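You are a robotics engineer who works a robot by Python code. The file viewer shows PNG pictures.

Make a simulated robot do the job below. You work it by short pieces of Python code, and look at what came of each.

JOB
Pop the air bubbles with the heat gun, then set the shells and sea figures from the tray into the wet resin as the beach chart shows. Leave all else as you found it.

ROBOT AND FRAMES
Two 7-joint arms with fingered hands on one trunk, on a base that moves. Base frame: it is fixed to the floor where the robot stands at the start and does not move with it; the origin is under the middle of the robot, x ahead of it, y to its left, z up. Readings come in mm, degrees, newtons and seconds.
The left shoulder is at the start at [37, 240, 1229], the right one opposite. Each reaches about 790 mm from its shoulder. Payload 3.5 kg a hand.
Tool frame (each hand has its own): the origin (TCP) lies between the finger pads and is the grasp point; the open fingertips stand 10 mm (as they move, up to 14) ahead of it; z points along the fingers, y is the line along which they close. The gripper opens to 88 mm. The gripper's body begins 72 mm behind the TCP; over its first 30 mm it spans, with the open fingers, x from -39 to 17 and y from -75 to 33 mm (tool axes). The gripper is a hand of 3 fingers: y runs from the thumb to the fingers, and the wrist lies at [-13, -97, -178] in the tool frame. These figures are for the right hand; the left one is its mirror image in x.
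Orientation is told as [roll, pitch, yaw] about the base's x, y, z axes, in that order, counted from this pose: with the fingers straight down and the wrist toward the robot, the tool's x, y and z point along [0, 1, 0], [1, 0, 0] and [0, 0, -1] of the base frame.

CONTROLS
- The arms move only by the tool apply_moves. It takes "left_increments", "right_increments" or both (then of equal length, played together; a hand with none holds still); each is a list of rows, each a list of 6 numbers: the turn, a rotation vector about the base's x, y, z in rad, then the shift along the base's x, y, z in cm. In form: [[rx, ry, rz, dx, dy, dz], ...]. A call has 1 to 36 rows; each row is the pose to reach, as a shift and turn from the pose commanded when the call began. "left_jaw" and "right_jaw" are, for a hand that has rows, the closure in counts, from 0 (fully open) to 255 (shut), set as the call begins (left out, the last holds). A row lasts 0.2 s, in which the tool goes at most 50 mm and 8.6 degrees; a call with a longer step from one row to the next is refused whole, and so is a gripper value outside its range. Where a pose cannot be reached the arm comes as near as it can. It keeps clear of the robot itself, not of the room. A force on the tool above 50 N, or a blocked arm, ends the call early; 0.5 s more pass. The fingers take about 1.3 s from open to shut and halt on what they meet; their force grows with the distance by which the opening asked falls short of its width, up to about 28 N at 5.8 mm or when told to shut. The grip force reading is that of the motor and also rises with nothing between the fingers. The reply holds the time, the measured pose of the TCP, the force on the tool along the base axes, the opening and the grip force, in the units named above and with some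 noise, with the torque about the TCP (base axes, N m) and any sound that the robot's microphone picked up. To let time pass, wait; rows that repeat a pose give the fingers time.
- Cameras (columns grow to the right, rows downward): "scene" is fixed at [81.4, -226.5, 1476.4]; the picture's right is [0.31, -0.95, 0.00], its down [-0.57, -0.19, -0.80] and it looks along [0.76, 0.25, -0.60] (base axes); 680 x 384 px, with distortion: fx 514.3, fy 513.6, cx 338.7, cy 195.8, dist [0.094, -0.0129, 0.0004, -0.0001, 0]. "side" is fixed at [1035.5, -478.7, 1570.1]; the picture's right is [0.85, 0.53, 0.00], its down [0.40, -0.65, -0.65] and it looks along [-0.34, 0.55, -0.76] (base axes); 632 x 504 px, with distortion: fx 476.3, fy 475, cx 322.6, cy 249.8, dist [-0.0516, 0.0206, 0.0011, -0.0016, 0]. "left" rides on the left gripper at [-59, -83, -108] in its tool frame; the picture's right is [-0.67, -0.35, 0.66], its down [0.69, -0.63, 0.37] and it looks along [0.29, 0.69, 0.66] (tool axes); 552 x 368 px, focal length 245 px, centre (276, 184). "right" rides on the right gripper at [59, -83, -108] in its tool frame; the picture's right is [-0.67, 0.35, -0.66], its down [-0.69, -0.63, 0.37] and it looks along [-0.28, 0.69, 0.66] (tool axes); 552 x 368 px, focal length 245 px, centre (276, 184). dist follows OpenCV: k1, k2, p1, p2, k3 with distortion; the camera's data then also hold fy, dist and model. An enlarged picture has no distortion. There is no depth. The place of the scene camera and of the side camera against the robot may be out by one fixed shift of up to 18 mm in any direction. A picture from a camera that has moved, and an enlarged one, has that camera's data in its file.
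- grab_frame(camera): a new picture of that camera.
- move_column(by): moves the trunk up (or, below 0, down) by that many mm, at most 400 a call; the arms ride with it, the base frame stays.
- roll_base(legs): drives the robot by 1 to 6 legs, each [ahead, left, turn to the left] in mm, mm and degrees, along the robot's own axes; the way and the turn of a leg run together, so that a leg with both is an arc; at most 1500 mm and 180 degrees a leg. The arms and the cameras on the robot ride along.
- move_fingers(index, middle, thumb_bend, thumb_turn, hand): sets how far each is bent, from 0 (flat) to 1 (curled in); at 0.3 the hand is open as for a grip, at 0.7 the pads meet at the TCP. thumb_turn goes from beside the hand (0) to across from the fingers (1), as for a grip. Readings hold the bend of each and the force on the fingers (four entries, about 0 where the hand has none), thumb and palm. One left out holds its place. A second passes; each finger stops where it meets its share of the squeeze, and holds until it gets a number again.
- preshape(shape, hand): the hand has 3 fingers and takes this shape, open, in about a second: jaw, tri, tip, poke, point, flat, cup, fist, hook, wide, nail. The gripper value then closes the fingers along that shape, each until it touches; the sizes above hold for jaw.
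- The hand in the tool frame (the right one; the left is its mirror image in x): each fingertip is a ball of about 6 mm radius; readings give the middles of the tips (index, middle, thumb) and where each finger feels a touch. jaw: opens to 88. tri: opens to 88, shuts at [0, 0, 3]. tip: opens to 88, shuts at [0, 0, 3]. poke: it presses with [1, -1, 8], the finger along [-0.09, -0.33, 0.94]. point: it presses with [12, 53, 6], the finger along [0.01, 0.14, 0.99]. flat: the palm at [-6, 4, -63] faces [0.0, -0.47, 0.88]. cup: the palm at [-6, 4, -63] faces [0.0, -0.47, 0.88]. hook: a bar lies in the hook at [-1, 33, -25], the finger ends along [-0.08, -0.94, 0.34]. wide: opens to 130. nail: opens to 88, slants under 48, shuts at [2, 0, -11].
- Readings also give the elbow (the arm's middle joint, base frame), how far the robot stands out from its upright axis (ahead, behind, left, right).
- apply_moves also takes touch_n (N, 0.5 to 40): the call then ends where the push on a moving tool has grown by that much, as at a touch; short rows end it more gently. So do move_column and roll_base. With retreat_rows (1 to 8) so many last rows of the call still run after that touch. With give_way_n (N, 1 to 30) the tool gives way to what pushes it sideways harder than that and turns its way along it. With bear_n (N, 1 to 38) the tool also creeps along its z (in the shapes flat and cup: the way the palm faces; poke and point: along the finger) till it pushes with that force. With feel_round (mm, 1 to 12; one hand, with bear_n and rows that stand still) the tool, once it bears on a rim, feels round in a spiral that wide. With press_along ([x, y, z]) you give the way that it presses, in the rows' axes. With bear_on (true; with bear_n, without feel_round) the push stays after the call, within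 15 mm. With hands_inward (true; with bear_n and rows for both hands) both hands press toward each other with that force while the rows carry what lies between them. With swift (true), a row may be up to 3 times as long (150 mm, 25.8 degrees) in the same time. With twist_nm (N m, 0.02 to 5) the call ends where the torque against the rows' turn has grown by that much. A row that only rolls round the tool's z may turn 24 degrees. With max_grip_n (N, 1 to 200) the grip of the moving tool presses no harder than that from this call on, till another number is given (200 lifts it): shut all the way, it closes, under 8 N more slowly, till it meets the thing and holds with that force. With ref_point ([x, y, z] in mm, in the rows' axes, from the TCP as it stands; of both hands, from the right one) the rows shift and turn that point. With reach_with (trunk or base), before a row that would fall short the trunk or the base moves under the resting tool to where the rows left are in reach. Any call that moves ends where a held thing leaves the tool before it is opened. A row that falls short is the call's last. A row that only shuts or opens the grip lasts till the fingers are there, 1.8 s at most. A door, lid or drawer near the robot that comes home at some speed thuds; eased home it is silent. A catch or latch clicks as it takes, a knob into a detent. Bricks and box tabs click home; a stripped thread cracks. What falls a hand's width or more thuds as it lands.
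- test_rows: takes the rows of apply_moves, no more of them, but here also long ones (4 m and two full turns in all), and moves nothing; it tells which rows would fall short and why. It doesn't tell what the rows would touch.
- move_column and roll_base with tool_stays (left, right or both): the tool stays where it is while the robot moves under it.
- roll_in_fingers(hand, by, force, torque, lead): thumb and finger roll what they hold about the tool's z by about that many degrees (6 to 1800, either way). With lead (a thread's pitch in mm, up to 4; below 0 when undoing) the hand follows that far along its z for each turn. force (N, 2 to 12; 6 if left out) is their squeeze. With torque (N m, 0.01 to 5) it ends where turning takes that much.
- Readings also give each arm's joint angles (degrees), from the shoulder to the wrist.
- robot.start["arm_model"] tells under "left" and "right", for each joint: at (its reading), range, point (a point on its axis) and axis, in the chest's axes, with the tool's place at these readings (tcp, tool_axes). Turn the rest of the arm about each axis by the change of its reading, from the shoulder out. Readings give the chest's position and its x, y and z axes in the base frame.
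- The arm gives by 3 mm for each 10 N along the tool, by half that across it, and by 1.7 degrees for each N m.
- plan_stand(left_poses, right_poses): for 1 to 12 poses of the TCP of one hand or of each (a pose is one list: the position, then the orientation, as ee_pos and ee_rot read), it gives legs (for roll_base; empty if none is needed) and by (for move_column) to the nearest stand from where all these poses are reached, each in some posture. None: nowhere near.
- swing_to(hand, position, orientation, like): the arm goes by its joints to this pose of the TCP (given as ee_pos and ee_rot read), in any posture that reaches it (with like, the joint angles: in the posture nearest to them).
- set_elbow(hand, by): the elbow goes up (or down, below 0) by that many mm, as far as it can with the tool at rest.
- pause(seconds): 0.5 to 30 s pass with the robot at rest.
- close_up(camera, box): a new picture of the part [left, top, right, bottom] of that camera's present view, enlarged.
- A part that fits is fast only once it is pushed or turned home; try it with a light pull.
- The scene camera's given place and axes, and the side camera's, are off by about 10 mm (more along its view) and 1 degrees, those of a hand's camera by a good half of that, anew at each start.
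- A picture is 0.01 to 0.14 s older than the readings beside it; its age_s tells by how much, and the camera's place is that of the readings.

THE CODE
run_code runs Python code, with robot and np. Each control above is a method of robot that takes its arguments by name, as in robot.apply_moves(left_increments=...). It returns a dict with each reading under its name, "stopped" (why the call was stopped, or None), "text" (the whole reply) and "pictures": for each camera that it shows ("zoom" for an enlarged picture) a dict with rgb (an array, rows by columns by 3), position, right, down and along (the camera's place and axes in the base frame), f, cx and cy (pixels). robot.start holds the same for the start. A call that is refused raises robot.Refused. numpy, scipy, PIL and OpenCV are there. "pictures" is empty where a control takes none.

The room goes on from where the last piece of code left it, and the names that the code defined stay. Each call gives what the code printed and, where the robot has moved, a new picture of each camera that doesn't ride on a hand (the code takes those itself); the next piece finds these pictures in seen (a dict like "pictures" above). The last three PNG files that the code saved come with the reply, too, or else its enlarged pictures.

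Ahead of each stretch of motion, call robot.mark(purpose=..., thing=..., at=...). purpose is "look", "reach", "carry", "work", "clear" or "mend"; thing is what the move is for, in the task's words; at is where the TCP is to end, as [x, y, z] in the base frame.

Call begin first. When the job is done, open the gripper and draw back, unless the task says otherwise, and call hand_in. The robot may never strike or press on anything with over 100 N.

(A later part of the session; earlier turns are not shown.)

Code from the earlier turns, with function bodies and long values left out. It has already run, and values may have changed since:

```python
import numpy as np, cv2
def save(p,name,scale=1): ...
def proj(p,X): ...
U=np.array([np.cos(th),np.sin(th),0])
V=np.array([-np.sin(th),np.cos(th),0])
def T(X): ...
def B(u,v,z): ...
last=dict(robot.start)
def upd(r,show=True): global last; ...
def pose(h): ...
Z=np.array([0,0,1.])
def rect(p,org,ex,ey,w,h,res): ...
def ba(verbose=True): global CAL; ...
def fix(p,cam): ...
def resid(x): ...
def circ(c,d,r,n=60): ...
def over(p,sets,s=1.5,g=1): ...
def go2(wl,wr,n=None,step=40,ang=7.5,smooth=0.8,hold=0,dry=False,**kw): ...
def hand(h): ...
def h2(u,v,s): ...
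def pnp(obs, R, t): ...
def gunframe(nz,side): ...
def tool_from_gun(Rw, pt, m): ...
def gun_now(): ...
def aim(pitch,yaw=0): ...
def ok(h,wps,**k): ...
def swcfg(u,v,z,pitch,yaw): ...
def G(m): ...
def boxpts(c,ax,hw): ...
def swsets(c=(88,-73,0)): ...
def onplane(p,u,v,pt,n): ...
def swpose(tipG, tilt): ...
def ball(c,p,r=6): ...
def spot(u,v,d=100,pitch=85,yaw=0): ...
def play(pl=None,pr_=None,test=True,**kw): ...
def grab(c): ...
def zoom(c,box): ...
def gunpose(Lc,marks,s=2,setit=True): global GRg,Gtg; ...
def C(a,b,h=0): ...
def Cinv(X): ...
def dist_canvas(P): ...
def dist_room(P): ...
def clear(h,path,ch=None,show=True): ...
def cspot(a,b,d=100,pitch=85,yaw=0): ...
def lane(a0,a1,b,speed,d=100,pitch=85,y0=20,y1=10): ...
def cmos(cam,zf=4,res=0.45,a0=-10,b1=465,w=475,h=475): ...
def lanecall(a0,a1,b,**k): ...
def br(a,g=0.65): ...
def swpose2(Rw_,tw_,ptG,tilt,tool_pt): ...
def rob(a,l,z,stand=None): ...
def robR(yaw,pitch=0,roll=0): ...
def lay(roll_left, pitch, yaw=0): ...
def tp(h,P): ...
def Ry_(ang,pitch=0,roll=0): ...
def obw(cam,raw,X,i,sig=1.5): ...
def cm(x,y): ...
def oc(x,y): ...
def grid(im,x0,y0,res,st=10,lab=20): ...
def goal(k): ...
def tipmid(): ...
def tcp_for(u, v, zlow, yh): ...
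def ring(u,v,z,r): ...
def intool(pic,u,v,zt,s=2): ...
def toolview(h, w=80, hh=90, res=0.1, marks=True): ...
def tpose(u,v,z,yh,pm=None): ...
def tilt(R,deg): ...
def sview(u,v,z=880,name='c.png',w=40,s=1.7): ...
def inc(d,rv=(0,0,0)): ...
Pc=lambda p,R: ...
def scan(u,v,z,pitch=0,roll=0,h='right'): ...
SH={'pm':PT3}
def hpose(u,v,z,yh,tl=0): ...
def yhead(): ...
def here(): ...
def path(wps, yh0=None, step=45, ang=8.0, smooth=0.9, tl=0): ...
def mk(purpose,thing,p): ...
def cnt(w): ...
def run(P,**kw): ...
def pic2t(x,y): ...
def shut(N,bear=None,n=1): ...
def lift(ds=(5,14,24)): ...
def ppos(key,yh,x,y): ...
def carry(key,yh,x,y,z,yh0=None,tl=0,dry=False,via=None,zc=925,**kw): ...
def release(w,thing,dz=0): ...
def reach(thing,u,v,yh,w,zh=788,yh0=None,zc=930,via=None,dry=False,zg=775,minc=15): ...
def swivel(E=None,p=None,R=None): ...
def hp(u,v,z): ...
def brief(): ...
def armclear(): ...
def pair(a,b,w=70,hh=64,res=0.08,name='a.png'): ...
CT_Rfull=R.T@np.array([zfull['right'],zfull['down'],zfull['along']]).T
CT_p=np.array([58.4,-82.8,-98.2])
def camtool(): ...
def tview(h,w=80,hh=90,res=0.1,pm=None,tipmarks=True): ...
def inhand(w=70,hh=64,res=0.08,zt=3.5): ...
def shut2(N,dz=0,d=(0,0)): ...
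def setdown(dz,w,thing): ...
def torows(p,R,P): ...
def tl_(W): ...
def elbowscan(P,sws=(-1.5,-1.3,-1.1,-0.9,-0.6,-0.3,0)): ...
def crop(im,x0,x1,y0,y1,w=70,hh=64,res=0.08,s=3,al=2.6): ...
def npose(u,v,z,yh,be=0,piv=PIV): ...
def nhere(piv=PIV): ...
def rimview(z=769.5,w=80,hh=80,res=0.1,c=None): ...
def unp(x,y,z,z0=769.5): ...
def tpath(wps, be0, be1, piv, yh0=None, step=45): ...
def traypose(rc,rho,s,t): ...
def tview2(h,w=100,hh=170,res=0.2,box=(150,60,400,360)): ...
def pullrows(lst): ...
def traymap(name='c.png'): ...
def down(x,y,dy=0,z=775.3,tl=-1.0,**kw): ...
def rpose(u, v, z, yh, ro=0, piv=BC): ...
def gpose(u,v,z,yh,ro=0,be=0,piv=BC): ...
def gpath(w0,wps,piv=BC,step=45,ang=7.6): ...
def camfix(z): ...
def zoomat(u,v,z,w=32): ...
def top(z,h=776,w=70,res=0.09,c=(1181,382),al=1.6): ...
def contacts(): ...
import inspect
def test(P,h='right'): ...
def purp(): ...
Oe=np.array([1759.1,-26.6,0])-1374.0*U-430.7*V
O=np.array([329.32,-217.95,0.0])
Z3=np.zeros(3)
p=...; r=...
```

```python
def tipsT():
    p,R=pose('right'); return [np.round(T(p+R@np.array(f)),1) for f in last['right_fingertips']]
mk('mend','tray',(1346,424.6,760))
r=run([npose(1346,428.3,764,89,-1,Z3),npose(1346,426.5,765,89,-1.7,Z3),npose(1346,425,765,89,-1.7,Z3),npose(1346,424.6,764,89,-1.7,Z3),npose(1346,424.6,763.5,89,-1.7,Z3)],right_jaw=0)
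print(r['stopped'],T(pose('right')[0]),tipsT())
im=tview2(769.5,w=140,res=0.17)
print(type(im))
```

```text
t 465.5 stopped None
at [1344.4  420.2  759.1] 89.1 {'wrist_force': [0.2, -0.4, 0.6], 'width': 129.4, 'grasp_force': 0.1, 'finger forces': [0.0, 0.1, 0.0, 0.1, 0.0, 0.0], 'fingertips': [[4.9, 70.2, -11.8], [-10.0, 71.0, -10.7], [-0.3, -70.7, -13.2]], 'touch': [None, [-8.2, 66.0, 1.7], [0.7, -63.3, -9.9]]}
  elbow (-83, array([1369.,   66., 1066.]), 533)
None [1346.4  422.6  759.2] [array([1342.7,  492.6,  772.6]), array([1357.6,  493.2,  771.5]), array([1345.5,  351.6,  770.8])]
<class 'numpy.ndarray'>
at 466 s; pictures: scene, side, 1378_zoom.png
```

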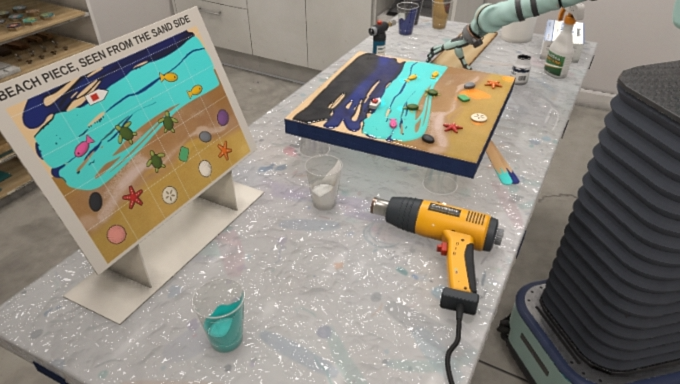

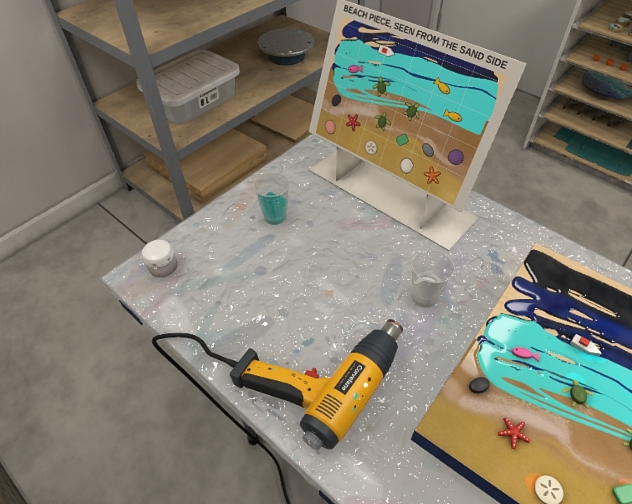

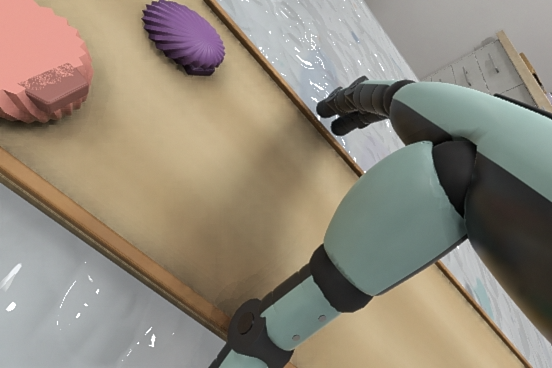

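```python
r=run([npose(1346.4,424.6,758.9,89,-1.4,Z3)])
print(T(pose('right')[0]),tipsT())
r=shut(14,n=2)
print(r['stopped'],T(pose('right')[0]),tipsT()); contacts()
```

```text
t 466.0 stopped None
at [1343.2  424.5  759.8] 89.1 {'wrist_force': [-0.1, 0.2, 0.8], 'width': 129.4, 'grasp_force': 0.1, 'finger forces': [0.0, 0.1, 0.0, 0.0, 0.1, 0.0], 'fingertips': [[4.9, 70.2, -11.8], [-10.0, 71.0, -10.7], [-0.3, -70.7, -13.2]], 'touch': [None, [-8.2, 66.0, 1.7], [0.7, -63.3, -9.9]]}
  elbow (-82, array([1366.,   67., 1064.]), 535)
[1345.3  426.9  759.9] [array([1341.5,  496.9,  773.3]), array([1356.4,  497.4,  772.2]), array([1344.4,  355.9,  771.5])]
t 467.3 stopped None
at [1343.2  422.2  759.6] 89.1 {'wrist_force': [0.6, -0.3, 4.0], 'width': 119.4, 'grasp_force': 5.3, 'finger forces': [4.0, 1.1, 0.0, 0.0, 5.7, 0.0], 'fingertips': [[5.3, 64.5, -6.4], [-8.7, 64.8, -6.5], [1.6, -65.9, -8.9]], 'touch': [[5.3, 59.2, -8.1], [-9.8, 59.7, -6.5], [0.1, -59.7, -9.6]]}
  elbow (-82, array([1362.,   66., 1066.]), 533)
None [1345.3  424.5  759.7] [array([1341. ,  489. ,  767.4]), array([1355. ,  489. ,  767.6]), array([1342.6,  358.5,  767.2])]
0 [ 0.  -5.3 -1.7] world -0.1 -5.3 1.6
2 [-1.5  6.2 -0.7] world 1.6 6.2 0.8
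at 467 s; pictures: scene, side
```

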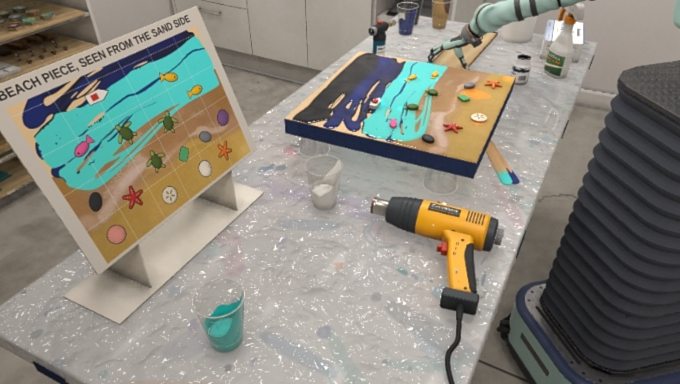

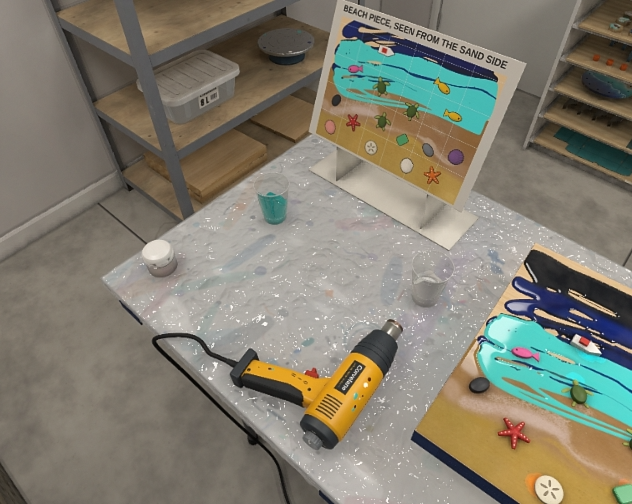

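```python
def rel(L,**kw):
    # rows given as table-frame shifts (du,dv,dz) from the commanded pose
    rw=[[0,0,0]+list((a*U+b*V+c*Z)/10) for a,b,c in L]
    r=robot.apply_moves(right_increments=rw,**kw); upd(r,False); brief(); return r
c0,n0=purp(); print(c0,n0)
mk('work','tray',(1440,428,761))
r=rel([(1,0,1.3),(5,0.1,1.6),(14,0.3,1.6),(25,0.6,1.6)])
c1,n1=purp(); print(c1,n1,r['stopped'],tipsT())
if r['stopped'] is None and np.linalg.norm(c1-c0)<9:
    r=rel([(6,0.2,0),(20,0.7,0),(38,1.3,0),(55,2,0),(66,2.3,0),(70,2.5,0)])
    print(purp(),r['stopped'],tipsT())
traymap('c.png')
```

```text
[198.1  90.1] 2067
at [1367.   423.7  762.2] 89.0 {'wrist_force': [-3.0, 0.2, 4.3], 'width': 120.3, 'grasp_force': 5.0, 'finger forces': [2.6, 0.4, 0.0, 0.0, 4.6, 0.0], 'fingertips': [[6.0, 62.7, -6.4], [-9.4, 64.4, -5.7], [1.6, -65.9, -8.9]], 'touch': [[5.7, 59.2, -5.1], [-9.8, 58.8, -4.3], [1.3, -61.1, -8.4]]}
  elbow (-86, array([1371.,   69., 1074.]), 543)
[158.8  57.9] 2199 None [array([1364.1,  488.6,  770.3]), array([1379.6,  490.1,  769.7]), array([1366.4,  360. ,  769.5])]
at 469 s; pictures: scene, side, c.png
```

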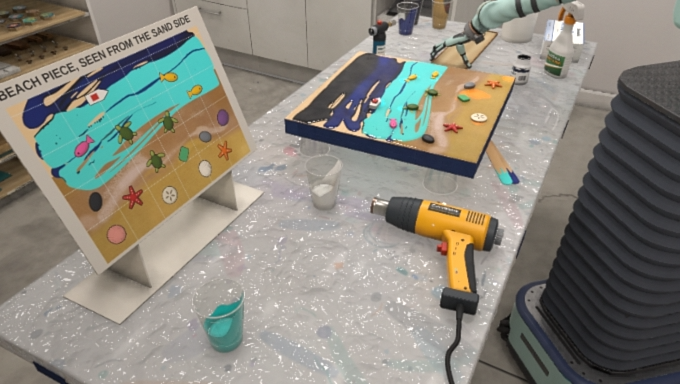

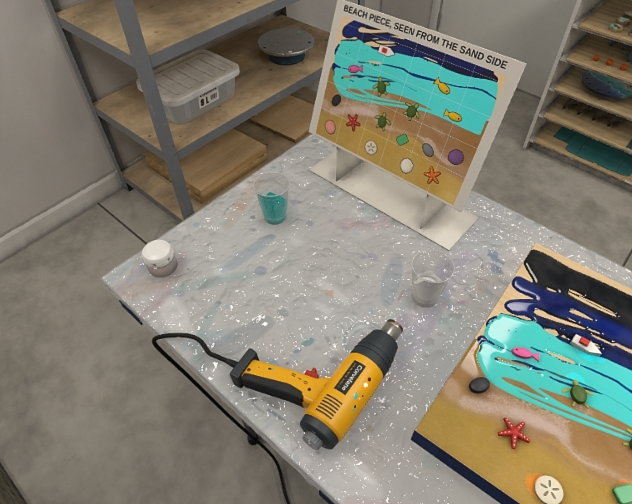

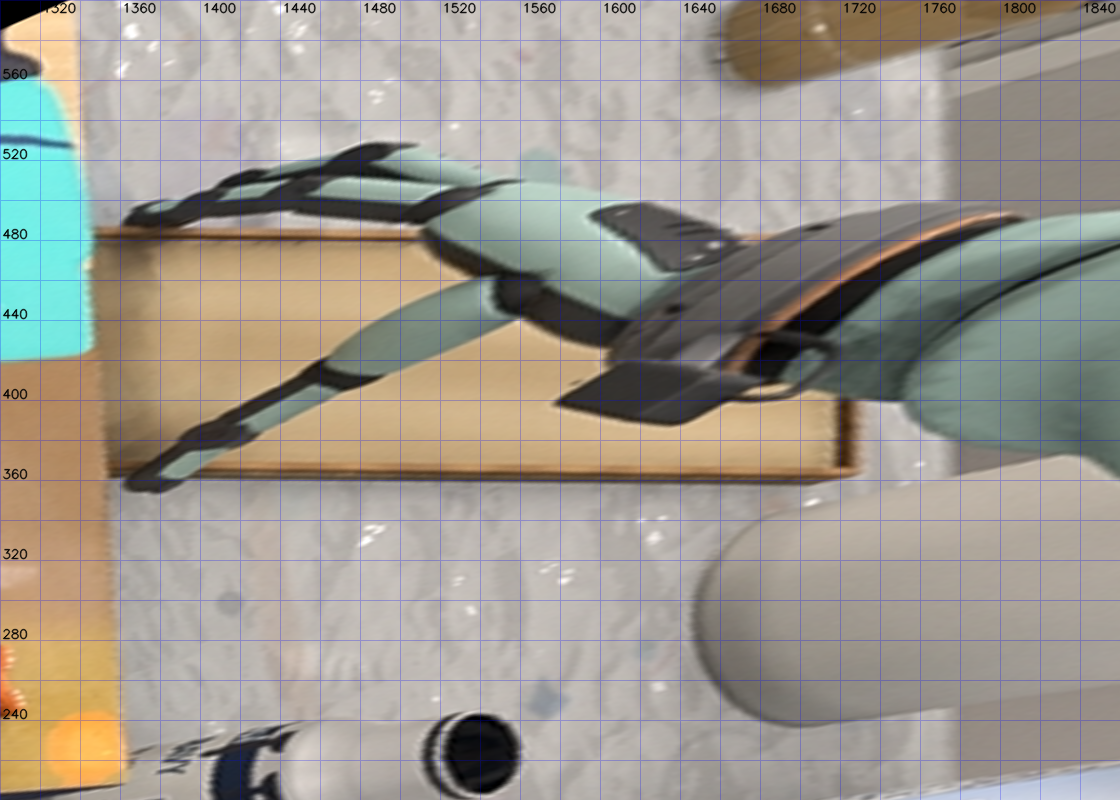

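```python
for ro in (35,-35):
    pp,RR=gpose(1137,426.5,768,89.4,ro,0,np.array([2.,0,2.]))
    print(ro,T(pp),'wrist',T(pp+RR@np.array([-13,-97,-178.])),'cam',T(pp+RR@np.array([59,-83,-108.])))
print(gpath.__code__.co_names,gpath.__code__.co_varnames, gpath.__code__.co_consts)
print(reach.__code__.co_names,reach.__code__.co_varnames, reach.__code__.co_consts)
print(cnt(80),cnt(33))
```

```text
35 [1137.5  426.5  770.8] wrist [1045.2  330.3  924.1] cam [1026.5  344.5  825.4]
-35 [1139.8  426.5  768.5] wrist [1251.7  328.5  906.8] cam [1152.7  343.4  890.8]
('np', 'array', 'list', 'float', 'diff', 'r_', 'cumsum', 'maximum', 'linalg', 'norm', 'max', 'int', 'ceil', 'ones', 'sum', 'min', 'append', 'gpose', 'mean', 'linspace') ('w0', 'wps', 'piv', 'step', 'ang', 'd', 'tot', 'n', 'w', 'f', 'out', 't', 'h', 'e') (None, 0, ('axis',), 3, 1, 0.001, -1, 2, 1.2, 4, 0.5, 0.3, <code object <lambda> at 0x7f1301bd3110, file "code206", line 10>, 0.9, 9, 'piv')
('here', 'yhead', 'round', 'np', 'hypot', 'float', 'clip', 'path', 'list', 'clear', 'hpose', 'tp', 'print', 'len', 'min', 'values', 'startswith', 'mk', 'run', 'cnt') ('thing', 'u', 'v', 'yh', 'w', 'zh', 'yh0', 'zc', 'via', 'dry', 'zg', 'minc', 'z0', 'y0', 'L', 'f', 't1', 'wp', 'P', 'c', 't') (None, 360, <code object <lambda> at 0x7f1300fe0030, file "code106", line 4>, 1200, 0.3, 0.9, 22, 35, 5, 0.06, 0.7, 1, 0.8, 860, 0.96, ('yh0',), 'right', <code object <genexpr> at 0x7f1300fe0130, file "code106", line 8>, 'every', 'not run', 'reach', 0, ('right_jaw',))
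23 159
at 469 s; pictures: none, as the robot has not moved
```

```python
mk('clear','tray',(1352,427,805))
r=robot.apply_moves(right_increments=[[0,0,0]+list((a*U+b*V+c*Z)/10) for a,b,c in [(0,0,1),(0,0,6),(-4,0,22),(-16,1,42)]],right_jaw=0); upd(r,False); brief()
r=robot.preshape(shape='tip',hand='right'); upd(r,False); brief()
PT=np.array([2.,0,2.])
p,R=pose('right'); c=T(p+R@PT); print(c)
be0=np.degrees(np.arcsin(-(R[:,1]@Z))); print(be0, tipsT())
W0=(c[0],c[1],c[2],yhead(),0,be0)
P=gpath(W0,[(1230,426.5,818,89.4,-28,0),(1160,426.5,802,89.4,-38,0),(1142,426.5,783,89.4,-38,0)],piv=PT)
print(len(P)); clear('right',P); test(P)
```

```text
at [1351.1  424.4  802.7] 89.1 {'wrist_force': [-0.2, 1.7, 0.2], 'width': 129.5, 'grasp_force': 0.0, 'finger forces': [0.0, 0.0, 0.0, 0.1, 0.0, 0.0], 'fingertips': [[5.1, 69.7, -11.6], [-9.7, 70.7, -11.5], [0.3, -70.6, -13.1]], 'touch': [[5.7, 59.2, -5.1], [-9.8, 58.8, -4.3], [1.3, -61.1, -8.4]]}
  elbow (-86, array([1392.,   61., 1092.]), 514)
at [1351.5  424.1  802.7] 89.1 {'wrist_force': [0.6, 0.5, -0.3], 'width': 82.7, 'grasp_force': 0.1, 'finger forces': [0.1, 0.0, 0.1, 0.1, 0.1, 0.0], 'fingertips': [[0.4, 49.9, 2.5], [-8.5, -2.8, -37.6], [-0.3, -51.0, 1.5]], 'touch': [[5.7, 59.2, -5.1], [-9.8, 58.8, -4.3], [1.3, -61.1, -8.4]]}
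  elbow (-86, array([1391.,   60., 1091.]), 514)
[1351.6  426.6  800.8]
-1.5999999999999999 [array([1354. ,  476.4,  801.7]), array([1362. ,  422.5,  840.3]), array([1353. ,  375.6,  799.9])]
8
right {'wrist': (95, 'navy', 7), 'flange': (66, 'table', 7), 'cam': (48, 'canvas', 7), 'knuckles': (54, 'table', 7), 'forearm(low elbow)': (43, 'sprayh1', 0), 'elbow(low)': (46, 'sprayh1', 0)}
every row is in reach
right fingertips at the last pose, as now bent (base frame): [[1539.0, 56.0, 783.0], [1561.0, -2.0, 810.0], [1522.0, -44.0, 783.0]]
at 471 s; pictures: scene, side
```

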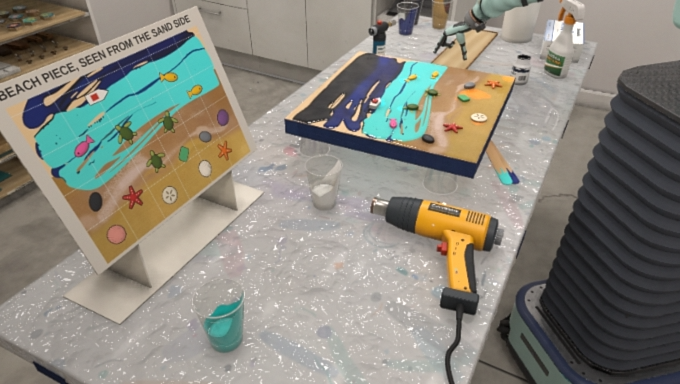

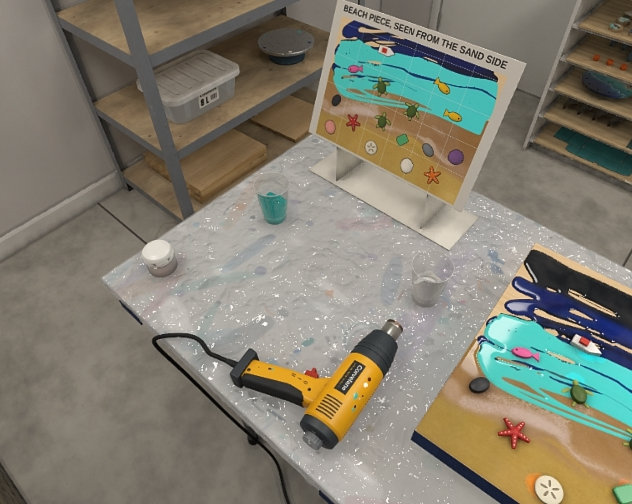

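```python
PT=np.array([0.,0,2.])
p,R=pose('right'); c=T(p+R@PT)
W0=(c[0],c[1],c[2],yhead(),0,be0)
P=gpath(W0,[(1230,426.5,818,89.4,-27,0),(1162,426.5,804,89.4,-36,0),(1143,426.5,783,89.4,-36,0)],piv=PT)
clear('right',P)
mk('reach','tray',(1143,426.5,783))
r=run(P,right_jaw=cnt(76))
print(r['stopped'],tipsT()); armclear()
p=grab('right'); save(p,'a.png',2)
im=rect(p,B(1120,500,769.5),U,-V,140,150,0.17) if False else None
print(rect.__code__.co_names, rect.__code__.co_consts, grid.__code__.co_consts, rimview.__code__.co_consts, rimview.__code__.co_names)
```

```text
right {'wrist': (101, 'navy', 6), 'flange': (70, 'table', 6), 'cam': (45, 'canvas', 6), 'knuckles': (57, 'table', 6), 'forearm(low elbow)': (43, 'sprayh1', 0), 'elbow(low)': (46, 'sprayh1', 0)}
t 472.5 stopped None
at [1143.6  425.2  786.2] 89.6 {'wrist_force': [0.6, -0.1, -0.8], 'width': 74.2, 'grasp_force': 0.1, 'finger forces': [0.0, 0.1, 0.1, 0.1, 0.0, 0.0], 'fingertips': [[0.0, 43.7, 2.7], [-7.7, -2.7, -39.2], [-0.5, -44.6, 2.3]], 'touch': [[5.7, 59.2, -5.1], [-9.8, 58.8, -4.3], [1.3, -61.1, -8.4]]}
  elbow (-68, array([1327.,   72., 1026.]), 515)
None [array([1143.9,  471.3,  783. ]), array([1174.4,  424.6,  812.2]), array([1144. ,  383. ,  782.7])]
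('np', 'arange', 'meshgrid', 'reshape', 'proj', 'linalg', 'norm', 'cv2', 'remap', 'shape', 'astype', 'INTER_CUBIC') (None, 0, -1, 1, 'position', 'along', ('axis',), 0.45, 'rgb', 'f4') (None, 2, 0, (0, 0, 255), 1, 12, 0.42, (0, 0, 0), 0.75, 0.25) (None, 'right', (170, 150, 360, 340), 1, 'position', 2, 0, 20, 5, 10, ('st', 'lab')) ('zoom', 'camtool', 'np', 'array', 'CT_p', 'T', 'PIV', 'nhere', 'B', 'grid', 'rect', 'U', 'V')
at 473 s; pictures: scene, side, a.png
```

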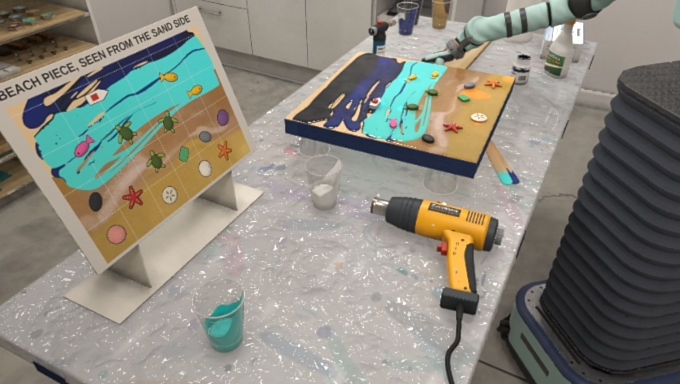

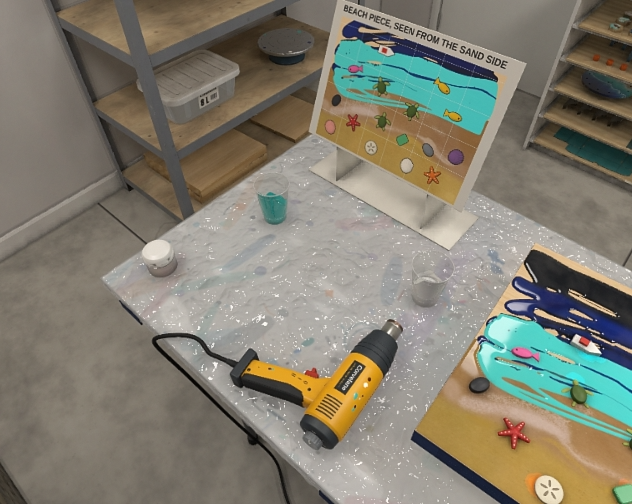

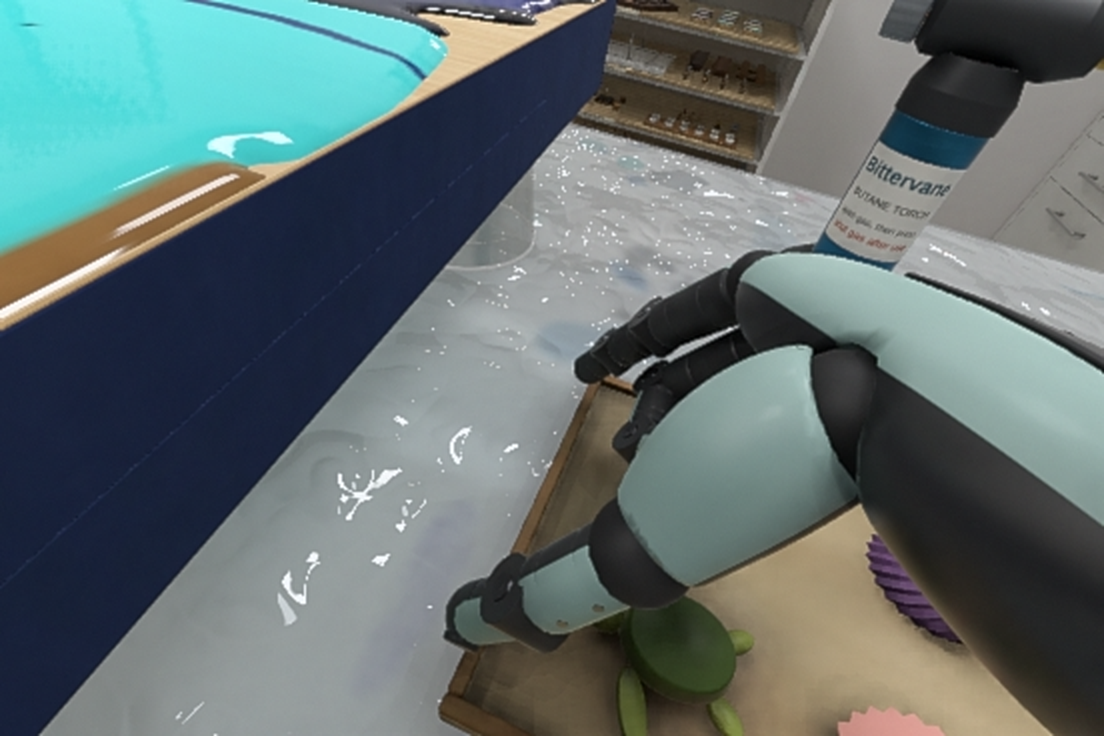

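```python
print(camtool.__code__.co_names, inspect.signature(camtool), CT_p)
def hray(px,py,z,p=None):
    p=p or grab('right')
    d=np.array(p['along'])+np.array(p['right'])*(px-p['cx'])/p['f']+np.array(p['down'])*(py-p['cy'])/p['f']
    o=np.array(p['position']); return T(o+d*(z-o[2])/d[2])
pg=grab('right')
for q in ((441,706),(602,377)):
    print(hray(q[0]/2,q[1]/2,769.5,pg))
p_,R_=pose('right')
for f in last['right_fingertips']:
    w=p_+R_@np.array(f); print(proj(pg,w[None])*2)
```

```text
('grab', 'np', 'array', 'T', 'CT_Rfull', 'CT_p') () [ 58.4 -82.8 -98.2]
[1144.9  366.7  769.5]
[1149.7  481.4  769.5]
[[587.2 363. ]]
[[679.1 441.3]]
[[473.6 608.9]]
at 473 s; pictures: none, as the robot has not moved
```

```python
ct=camtool(); print(type(ct), [np.round(x,3) for x in ct] if isinstance(ct,tuple) else ct)
```

```text
<class 'tuple'> [array([1533.9,    7.6,  784.4]), array([[-0.8,  0.2, -0.6],
       [ 0.1,  1. ,  0.1],
       [ 0.6,  0. , -0.8]])]
at 473 s; pictures: none, as the robot has not moved
```

```python
print(CT_Rfull, np.array([pg['right'],pg['down'],pg['along']])@R_)
pt_,Rt_=camtool()
def hray2(px,py,z,pg=None):
    pg=pg or grab('right')
    pt_,Rt_=camtool()
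    o=pt_+Rt_@CT_p
    d=np.array(pg['along'])+np.array(pg['right'])*(px-pg['cx'])/pg['f']+np.array(pg['down'])*(py-pg['cy'])/pg['f']
    return T(o+d*(z-o[2])/d[2])
for q in ((441,706),(602,377)):
    print(hray2(q[0]/2,q[1]/2,769.5,pg))
print(R_.T@(np.array(pg['position'])-p_))
im=rimview(769.5,w=130,hh=130,res=0.15,c=(1165,426)); save({'rgb':im},'a.png') if isinstance(im,np.ndarray) else print(type(im))
```

```text
[[-0.7 -0.7 -0.3]
 [ 0.3 -0.6  0.7]
 [-0.7  0.4  0.6]] [[-0.7  0.3 -0.7]
 [-0.7 -0.6  0.4]
 [-0.3  0.7  0.6]]
[1144.9  366.7  769.5]
[1149.7  481.4  769.5]
[ 55.9 -81.9 -99.4]
at 473 s; pictures: a.png
```

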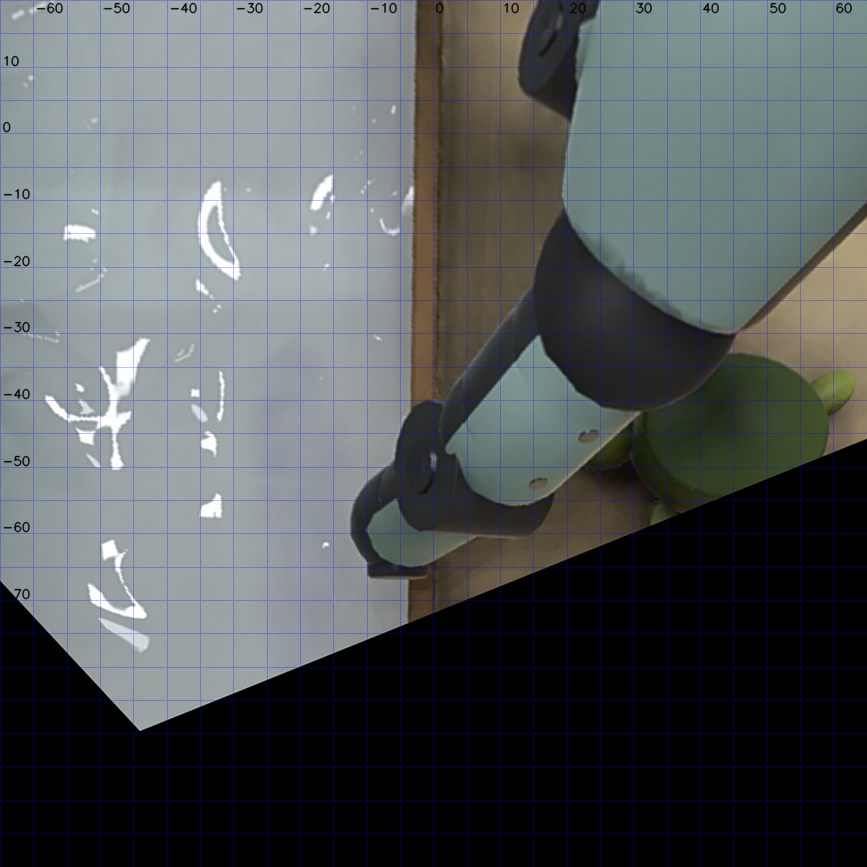

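```python
p,R=pose('right'); c=T(p+R@PT); print(c)
G=lambda u,v,z,ro=-39: gpose(u,v,z,89.6,ro,0,PT)
P=[G(1137,426.5,777,-38),G(1134,426,770.5),G(1135,426,768.3),G(1141,426,768.3),G(1153,426.5,768.3),G(1173,427.5,768.3),G(1196,428.5,768.3),G(1217,429.5,768.3),G(1230,430,768.3),G(1235.5,430.2,768.3)]
clear('right',P)
mk('work','tray',(1235.5,430.2,768.3))
r=run(P[:3])
print(r['stopped'],tipsT())
if r['stopped'] is None and abs(last['right_wrist_force'][2])<3:
    r=run(P[3:])
    print(r['stopped'],tipsT())
armclear()
pg=grab('right'); save(pg,'a.png',2)
traymap('c.png')
```

```text
[1144.   427.6  783.4]
right {'wrist': (70, 'navy', 7), 'flange': (51, 'table', 2), 'cam': (36, 'canvas', 1), 'knuckles': (40, 'table', 2), 'forearm(low elbow)': (46, 'canvas', 2), 'elbow(low)': (67, 'sprayh1', 9)}
t 473.4 stopped None
at [1133.6  423.2  771.6] 89.8 {'wrist_force': [0.0, -0.5, -0.1], 'width': 74.2, 'grasp_force': 0.0, 'finger forces': [0.0, 0.1, 0.0, 0.0, 0.0, 0.0], 'fingertips': [[0.0, 43.7, 2.7], [-7.7, -2.7, -39.2], [-0.5, -44.6, 2.3]], 'touch': [[5.7, 59.2, -5.1], [-9.8, 58.8, -4.3], [1.3, -61.1, -8.4]]}
  elbow (-63, array([1313.,   70., 1012.]), 528)
None [array([1133.7,  469.3,  767.9]), array([1165.8,  423. ,  795.9]), array([1133.9,  381. ,  768.5])]
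t 475.1 stopped None
at [1235.2  427.6  772. ] 89.8 {'wrist_force': [-1.3, -0.4, 1.5], 'width': 75.2, 'grasp_force': 0.0, 'finger forces': [0.4, 0.0, 0.1, 0.1, 2.0, 0.0], 'fingertips': [[0.0, 43.7, 2.7], [-7.7, -2.7, -39.2], [-0.2, -45.1, 2.9]], 'touch': [[-4.2, 42.5, -3.2], None, [-5.0, -43.7, -2.9]]}
  elbow (-61, array([1319.,   76., 1024.]), 562)
None [array([1235.2,  473.7,  768.5]), array([1267.5,  427.2,  796.2]), array([1235. ,  384.9,  768.4])]
at 475 s; pictures: scene, side, a.png, c.png
```

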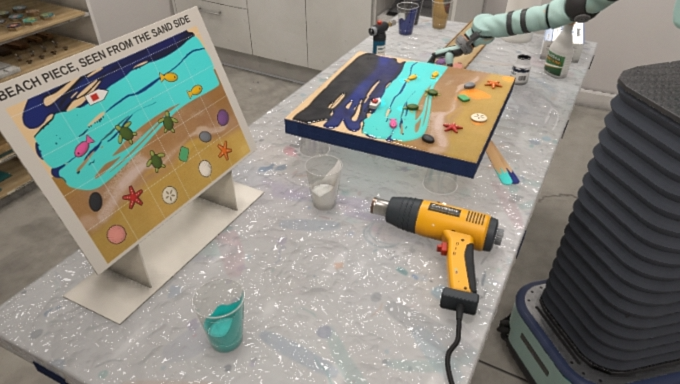

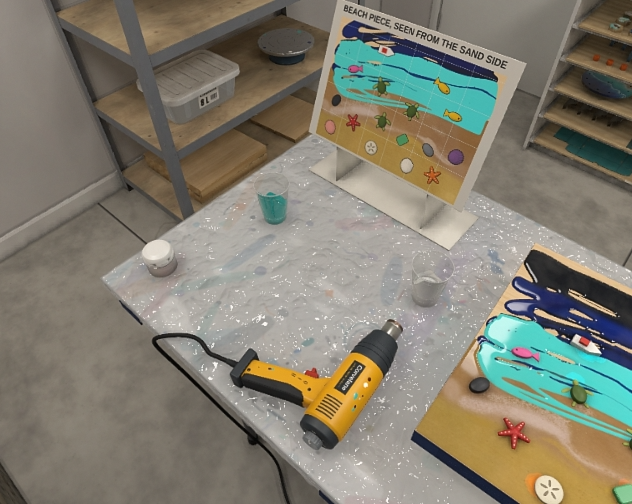

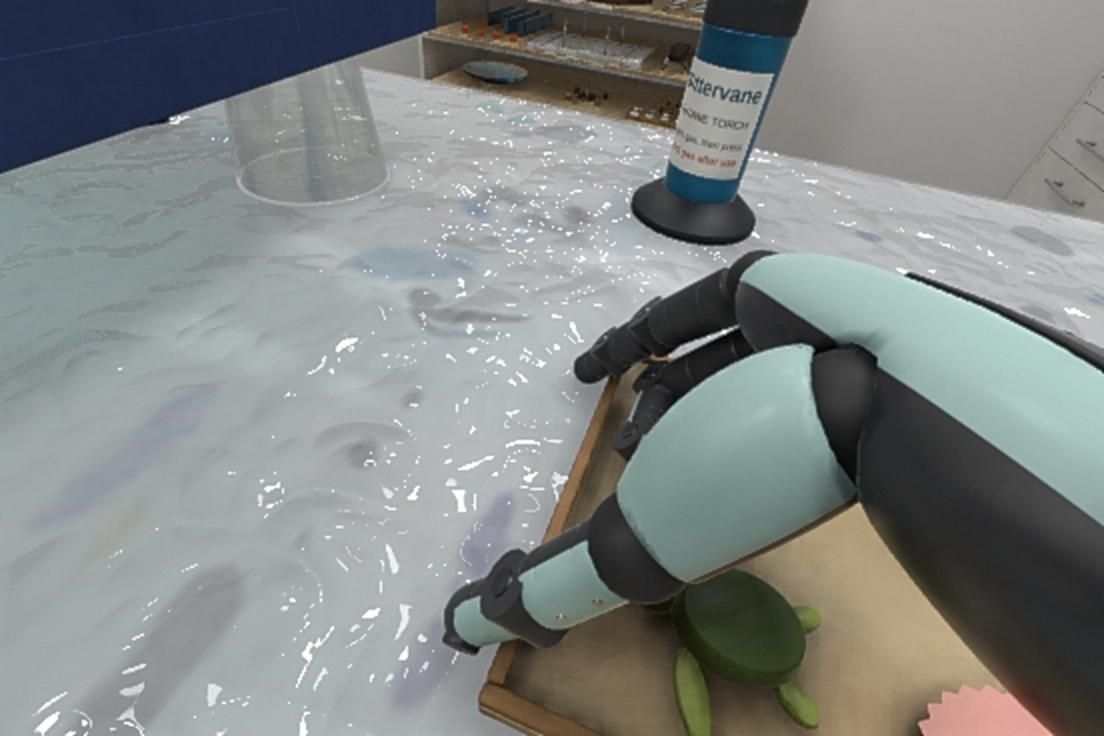

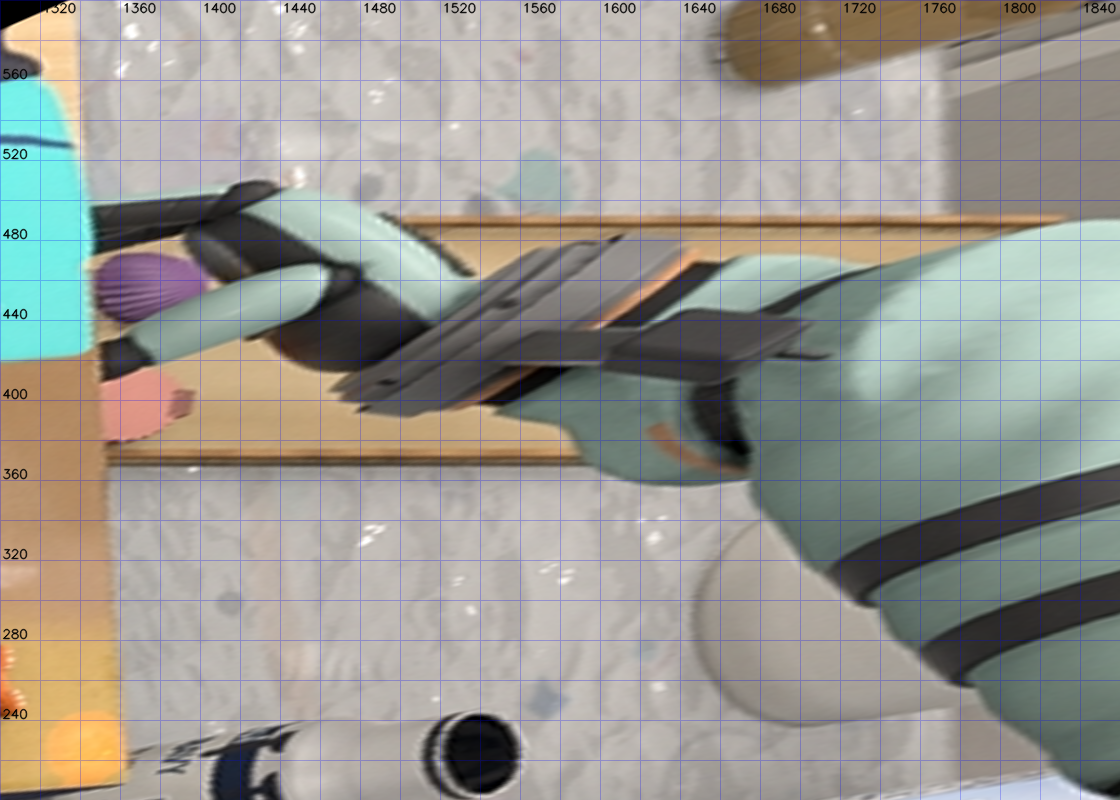

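```python
for nm,q,z_ in (('shell',(739,628),774),('corner',(481,703),769.5),('flipFL',(700,735),769),('rearL',(812,722),769),('tail',(815,618),769),('head',(650,605),771)):
    print(nm,hray(q[0]/2,q[1]/2,z_,pg))
im=grid(rect(pg,B(1235,440,772),U,-V,120,80,0.12),1235,440,0.12) if False else None
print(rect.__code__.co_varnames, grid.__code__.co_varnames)
print(goal('T3'))
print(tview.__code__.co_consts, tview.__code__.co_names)
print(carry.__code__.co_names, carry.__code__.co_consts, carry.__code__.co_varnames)
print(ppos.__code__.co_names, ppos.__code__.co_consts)
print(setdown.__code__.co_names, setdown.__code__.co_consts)
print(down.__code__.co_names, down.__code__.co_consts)
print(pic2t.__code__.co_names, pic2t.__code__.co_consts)
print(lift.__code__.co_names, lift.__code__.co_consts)
```

```text
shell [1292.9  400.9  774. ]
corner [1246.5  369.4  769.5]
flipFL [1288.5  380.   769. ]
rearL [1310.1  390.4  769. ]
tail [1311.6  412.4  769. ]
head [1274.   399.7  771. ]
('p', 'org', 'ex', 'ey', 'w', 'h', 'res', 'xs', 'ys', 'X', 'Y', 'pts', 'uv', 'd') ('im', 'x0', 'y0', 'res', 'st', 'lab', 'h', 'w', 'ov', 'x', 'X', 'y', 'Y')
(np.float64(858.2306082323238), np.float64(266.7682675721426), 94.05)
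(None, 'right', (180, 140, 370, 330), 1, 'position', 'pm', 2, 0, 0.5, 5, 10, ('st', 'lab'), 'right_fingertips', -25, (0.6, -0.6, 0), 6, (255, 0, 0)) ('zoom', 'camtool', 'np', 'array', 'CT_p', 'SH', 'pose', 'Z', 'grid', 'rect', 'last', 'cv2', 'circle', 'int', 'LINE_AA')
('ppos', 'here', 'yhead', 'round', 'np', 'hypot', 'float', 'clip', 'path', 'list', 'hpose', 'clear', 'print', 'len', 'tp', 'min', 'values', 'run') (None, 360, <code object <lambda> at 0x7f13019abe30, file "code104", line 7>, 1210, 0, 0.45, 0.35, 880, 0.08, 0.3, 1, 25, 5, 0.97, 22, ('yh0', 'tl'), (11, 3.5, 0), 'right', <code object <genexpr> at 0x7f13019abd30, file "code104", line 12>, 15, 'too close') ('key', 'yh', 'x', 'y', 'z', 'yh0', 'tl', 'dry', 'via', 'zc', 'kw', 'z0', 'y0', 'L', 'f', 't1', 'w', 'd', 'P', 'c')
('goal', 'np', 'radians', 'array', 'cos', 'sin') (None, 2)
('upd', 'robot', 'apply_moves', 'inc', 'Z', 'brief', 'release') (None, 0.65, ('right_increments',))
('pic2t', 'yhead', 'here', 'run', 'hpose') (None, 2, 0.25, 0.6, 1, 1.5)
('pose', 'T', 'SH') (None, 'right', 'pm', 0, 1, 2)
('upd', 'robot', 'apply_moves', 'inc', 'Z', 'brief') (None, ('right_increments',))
at 475 s; pictures: none, as the robot has not moved
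```

```python
p,R=pose('right'); c=T(p+R@PT); print(c)
pe,Re=hpose(1296,401,790,99); ce=T(pe+Re@PT); print(ce)
W0=(c[0],c[1],c[2],89.7,-39,0)
P=gpath(W0,[(c[0]-1,c[1],790,90,-35,0),(1262,415,808,94,-16,0),(1290,404,802,98,-2,0),(ce[0],ce[1],ce[2],99,0,0)],piv=PT)
print(len(P)); clear('right',P)
for q in P: print(T(q[0]+q[1]@PT),end=' ')
mk('reach','turtle',ce)
r=run(P[:2])
r=run(P[2:],right_jaw=cnt(34))
print(r['stopped'],tipsT()); armclear()
im=tview(774); save({'rgb':im},'a.png')
```

```text
[1235.5  430.   769.2]
[1297.6  403.7  788. ]
7
right {'wrist': (83, 'navy', 0), 'flange': (72, 'table', 0), 'cam': (113, 'navy', 6), 'knuckles': (58, 'table', 0), 'forearm(low elbow)': (49, 'sprayh1', 6), 'elbow(low)': (49, 'sprayh1', 3)}
[1235.9  429.4  784.2] [1243.8  424.9  795.9] [1253.7  419.5  802.4] [1264.9  414.2  805.7] [1277.7  408.9  804.4] [1292.   404.1  797.4] [1297.6  403.7  788. ] t 476.0 stopped None
at [1243.4  422.6  798.9] 91.3 {'wrist_force': [-0.3, -0.5, 0.2], 'width': 75.1, 'grasp_force': 0.0, 'finger forces': [0.1, 0.1, 0.0, 0.1, 0.0, 0.1], 'fingertips': [[0.0, 43.7, 2.7], [-7.7, -2.7, -39.2], [-0.5, -45.6, 2.9]], 'touch': [[-4.2, 42.5, -3.2], None, [-5.0, -43.7, -2.9]]}
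  elbow (-73, array([1360.,   64., 1050.]), 526)
t 477.5 stopped None
at [1296.5  402.4  788.8] 99.3 {'wrist_force': [0.1, -0.5, 0.4], 'width': 33.7, 'grasp_force': 0.0, 'finger forces': [0.1, 0.0, 0.0, 0.0, 0.0, 0.1], 'fingertips': [[0.8, 22.9, 3.0], [-6.5, -3.1, -39.7], [0.1, -24.4, 3.3]], 'touch': [[-4.2, 42.5, -3.2], None, [-5.0, -43.7, -2.9]]}
  elbow (-88, array([1391.,   58., 1088.]), 495)
None [array([1293.6,  427.6,  785.8]), array([1305.2,  403. ,  828.5]), array([1301.9,  381. ,  785.5])]
at 477 s; pictures: scene, side, a.png
```

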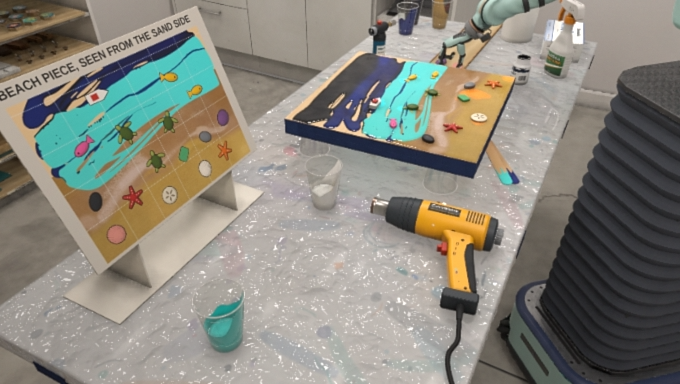

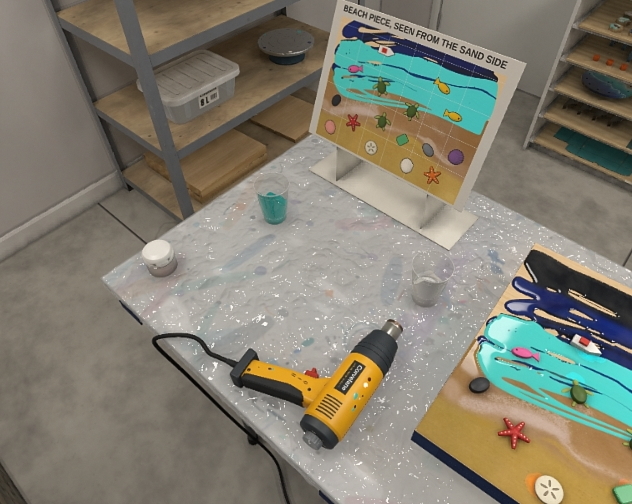

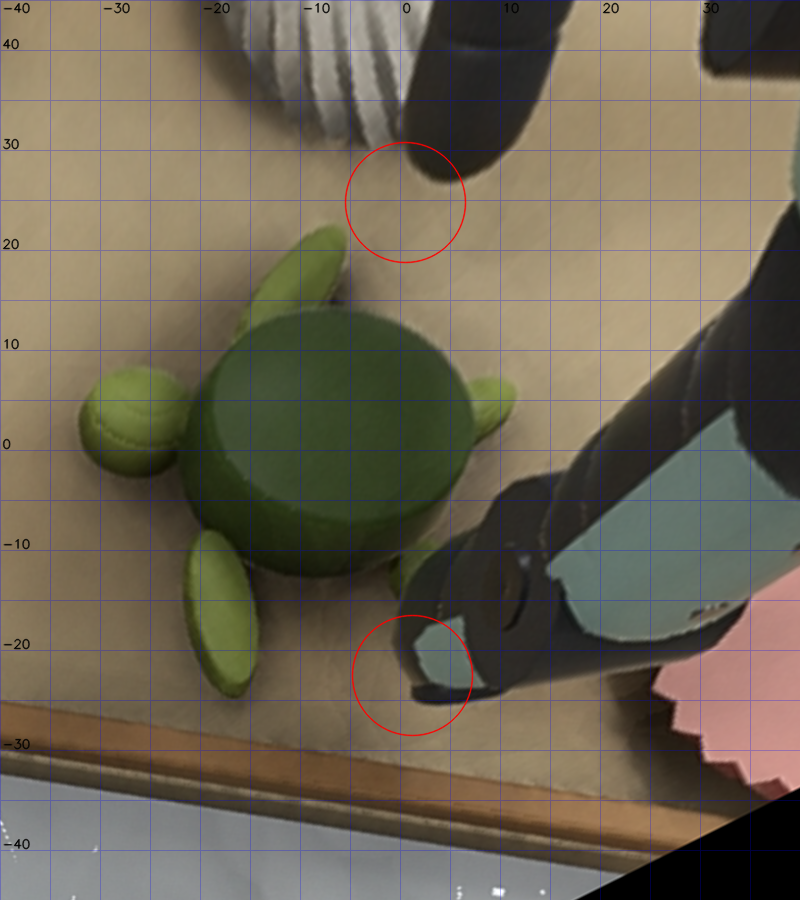

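```python
mk('reach','turtle',(1294,404,777.5))
r=down(-2.6,1.2,-4.5,777.5,0,right_jaw=cnt(30))
print(tipsT())
a=inhand(zt=3)
r=shut(1.5,n=1)
print(r['stopped'],tipsT()); contacts()
b=inhand(zt=3); pair(a,b)
```

```text
t 478.6 stopped None
at [1293.6  401.7  777.8] 94.7 {'wrist_force': [-0.1, 0.6, 0.1], 'width': 28.9, 'grasp_force': 0.1, 'finger forces': [0.1, 0.0, 0.0, 0.0, 0.0, 0.0], 'fingertips': [[0.4, 20.5, 2.8], [-7.5, -2.8, -38.7], [0.8, -21.8, 2.9]], 'touch': [[-4.2, 42.5, -3.2], None, [-5.0, -43.7, -2.9]]}
  elbow (-84, array([1382.,   55., 1074.]), 495)
[array([1293.4,  424.6,  774.9]), array([1303.1,  402.2,  816.5]), array([1296.4,  382.4,  775. ])]
t 479.6 stopped None
at [1293.6  401.7  777.9] 94.7 {'wrist_force': [-0.3, -0.7, 0.1], 'width': 18.5, 'grasp_force': 1.6, 'finger forces': [1.2, 0.1, 0.0, 0.0, 1.3, 0.1], 'fingertips': [[-0.4, 14.3, 2.9], [-7.0, -2.8, -40.4], [0.1, -15.9, 2.6]], 'touch': [[1.3, 10.8, 3.4], None, [0.8, -11.1, 4.4]]}
  elbow (-84, array([1382.,   55., 1074.]), 495)
None [array([1294.7,  418.5,  775. ]), array([1302.5,  402.1,  818.3]), array([1296.6,  388.4,  775.4])]
0 [ 1.7 -3.5  0.5] world -1.4 -3.6 -0.5
2 [0.7 4.8 1.8] world -1.1 4.7 -1.8
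at 480 s; pictures: scene, side, a.png
```

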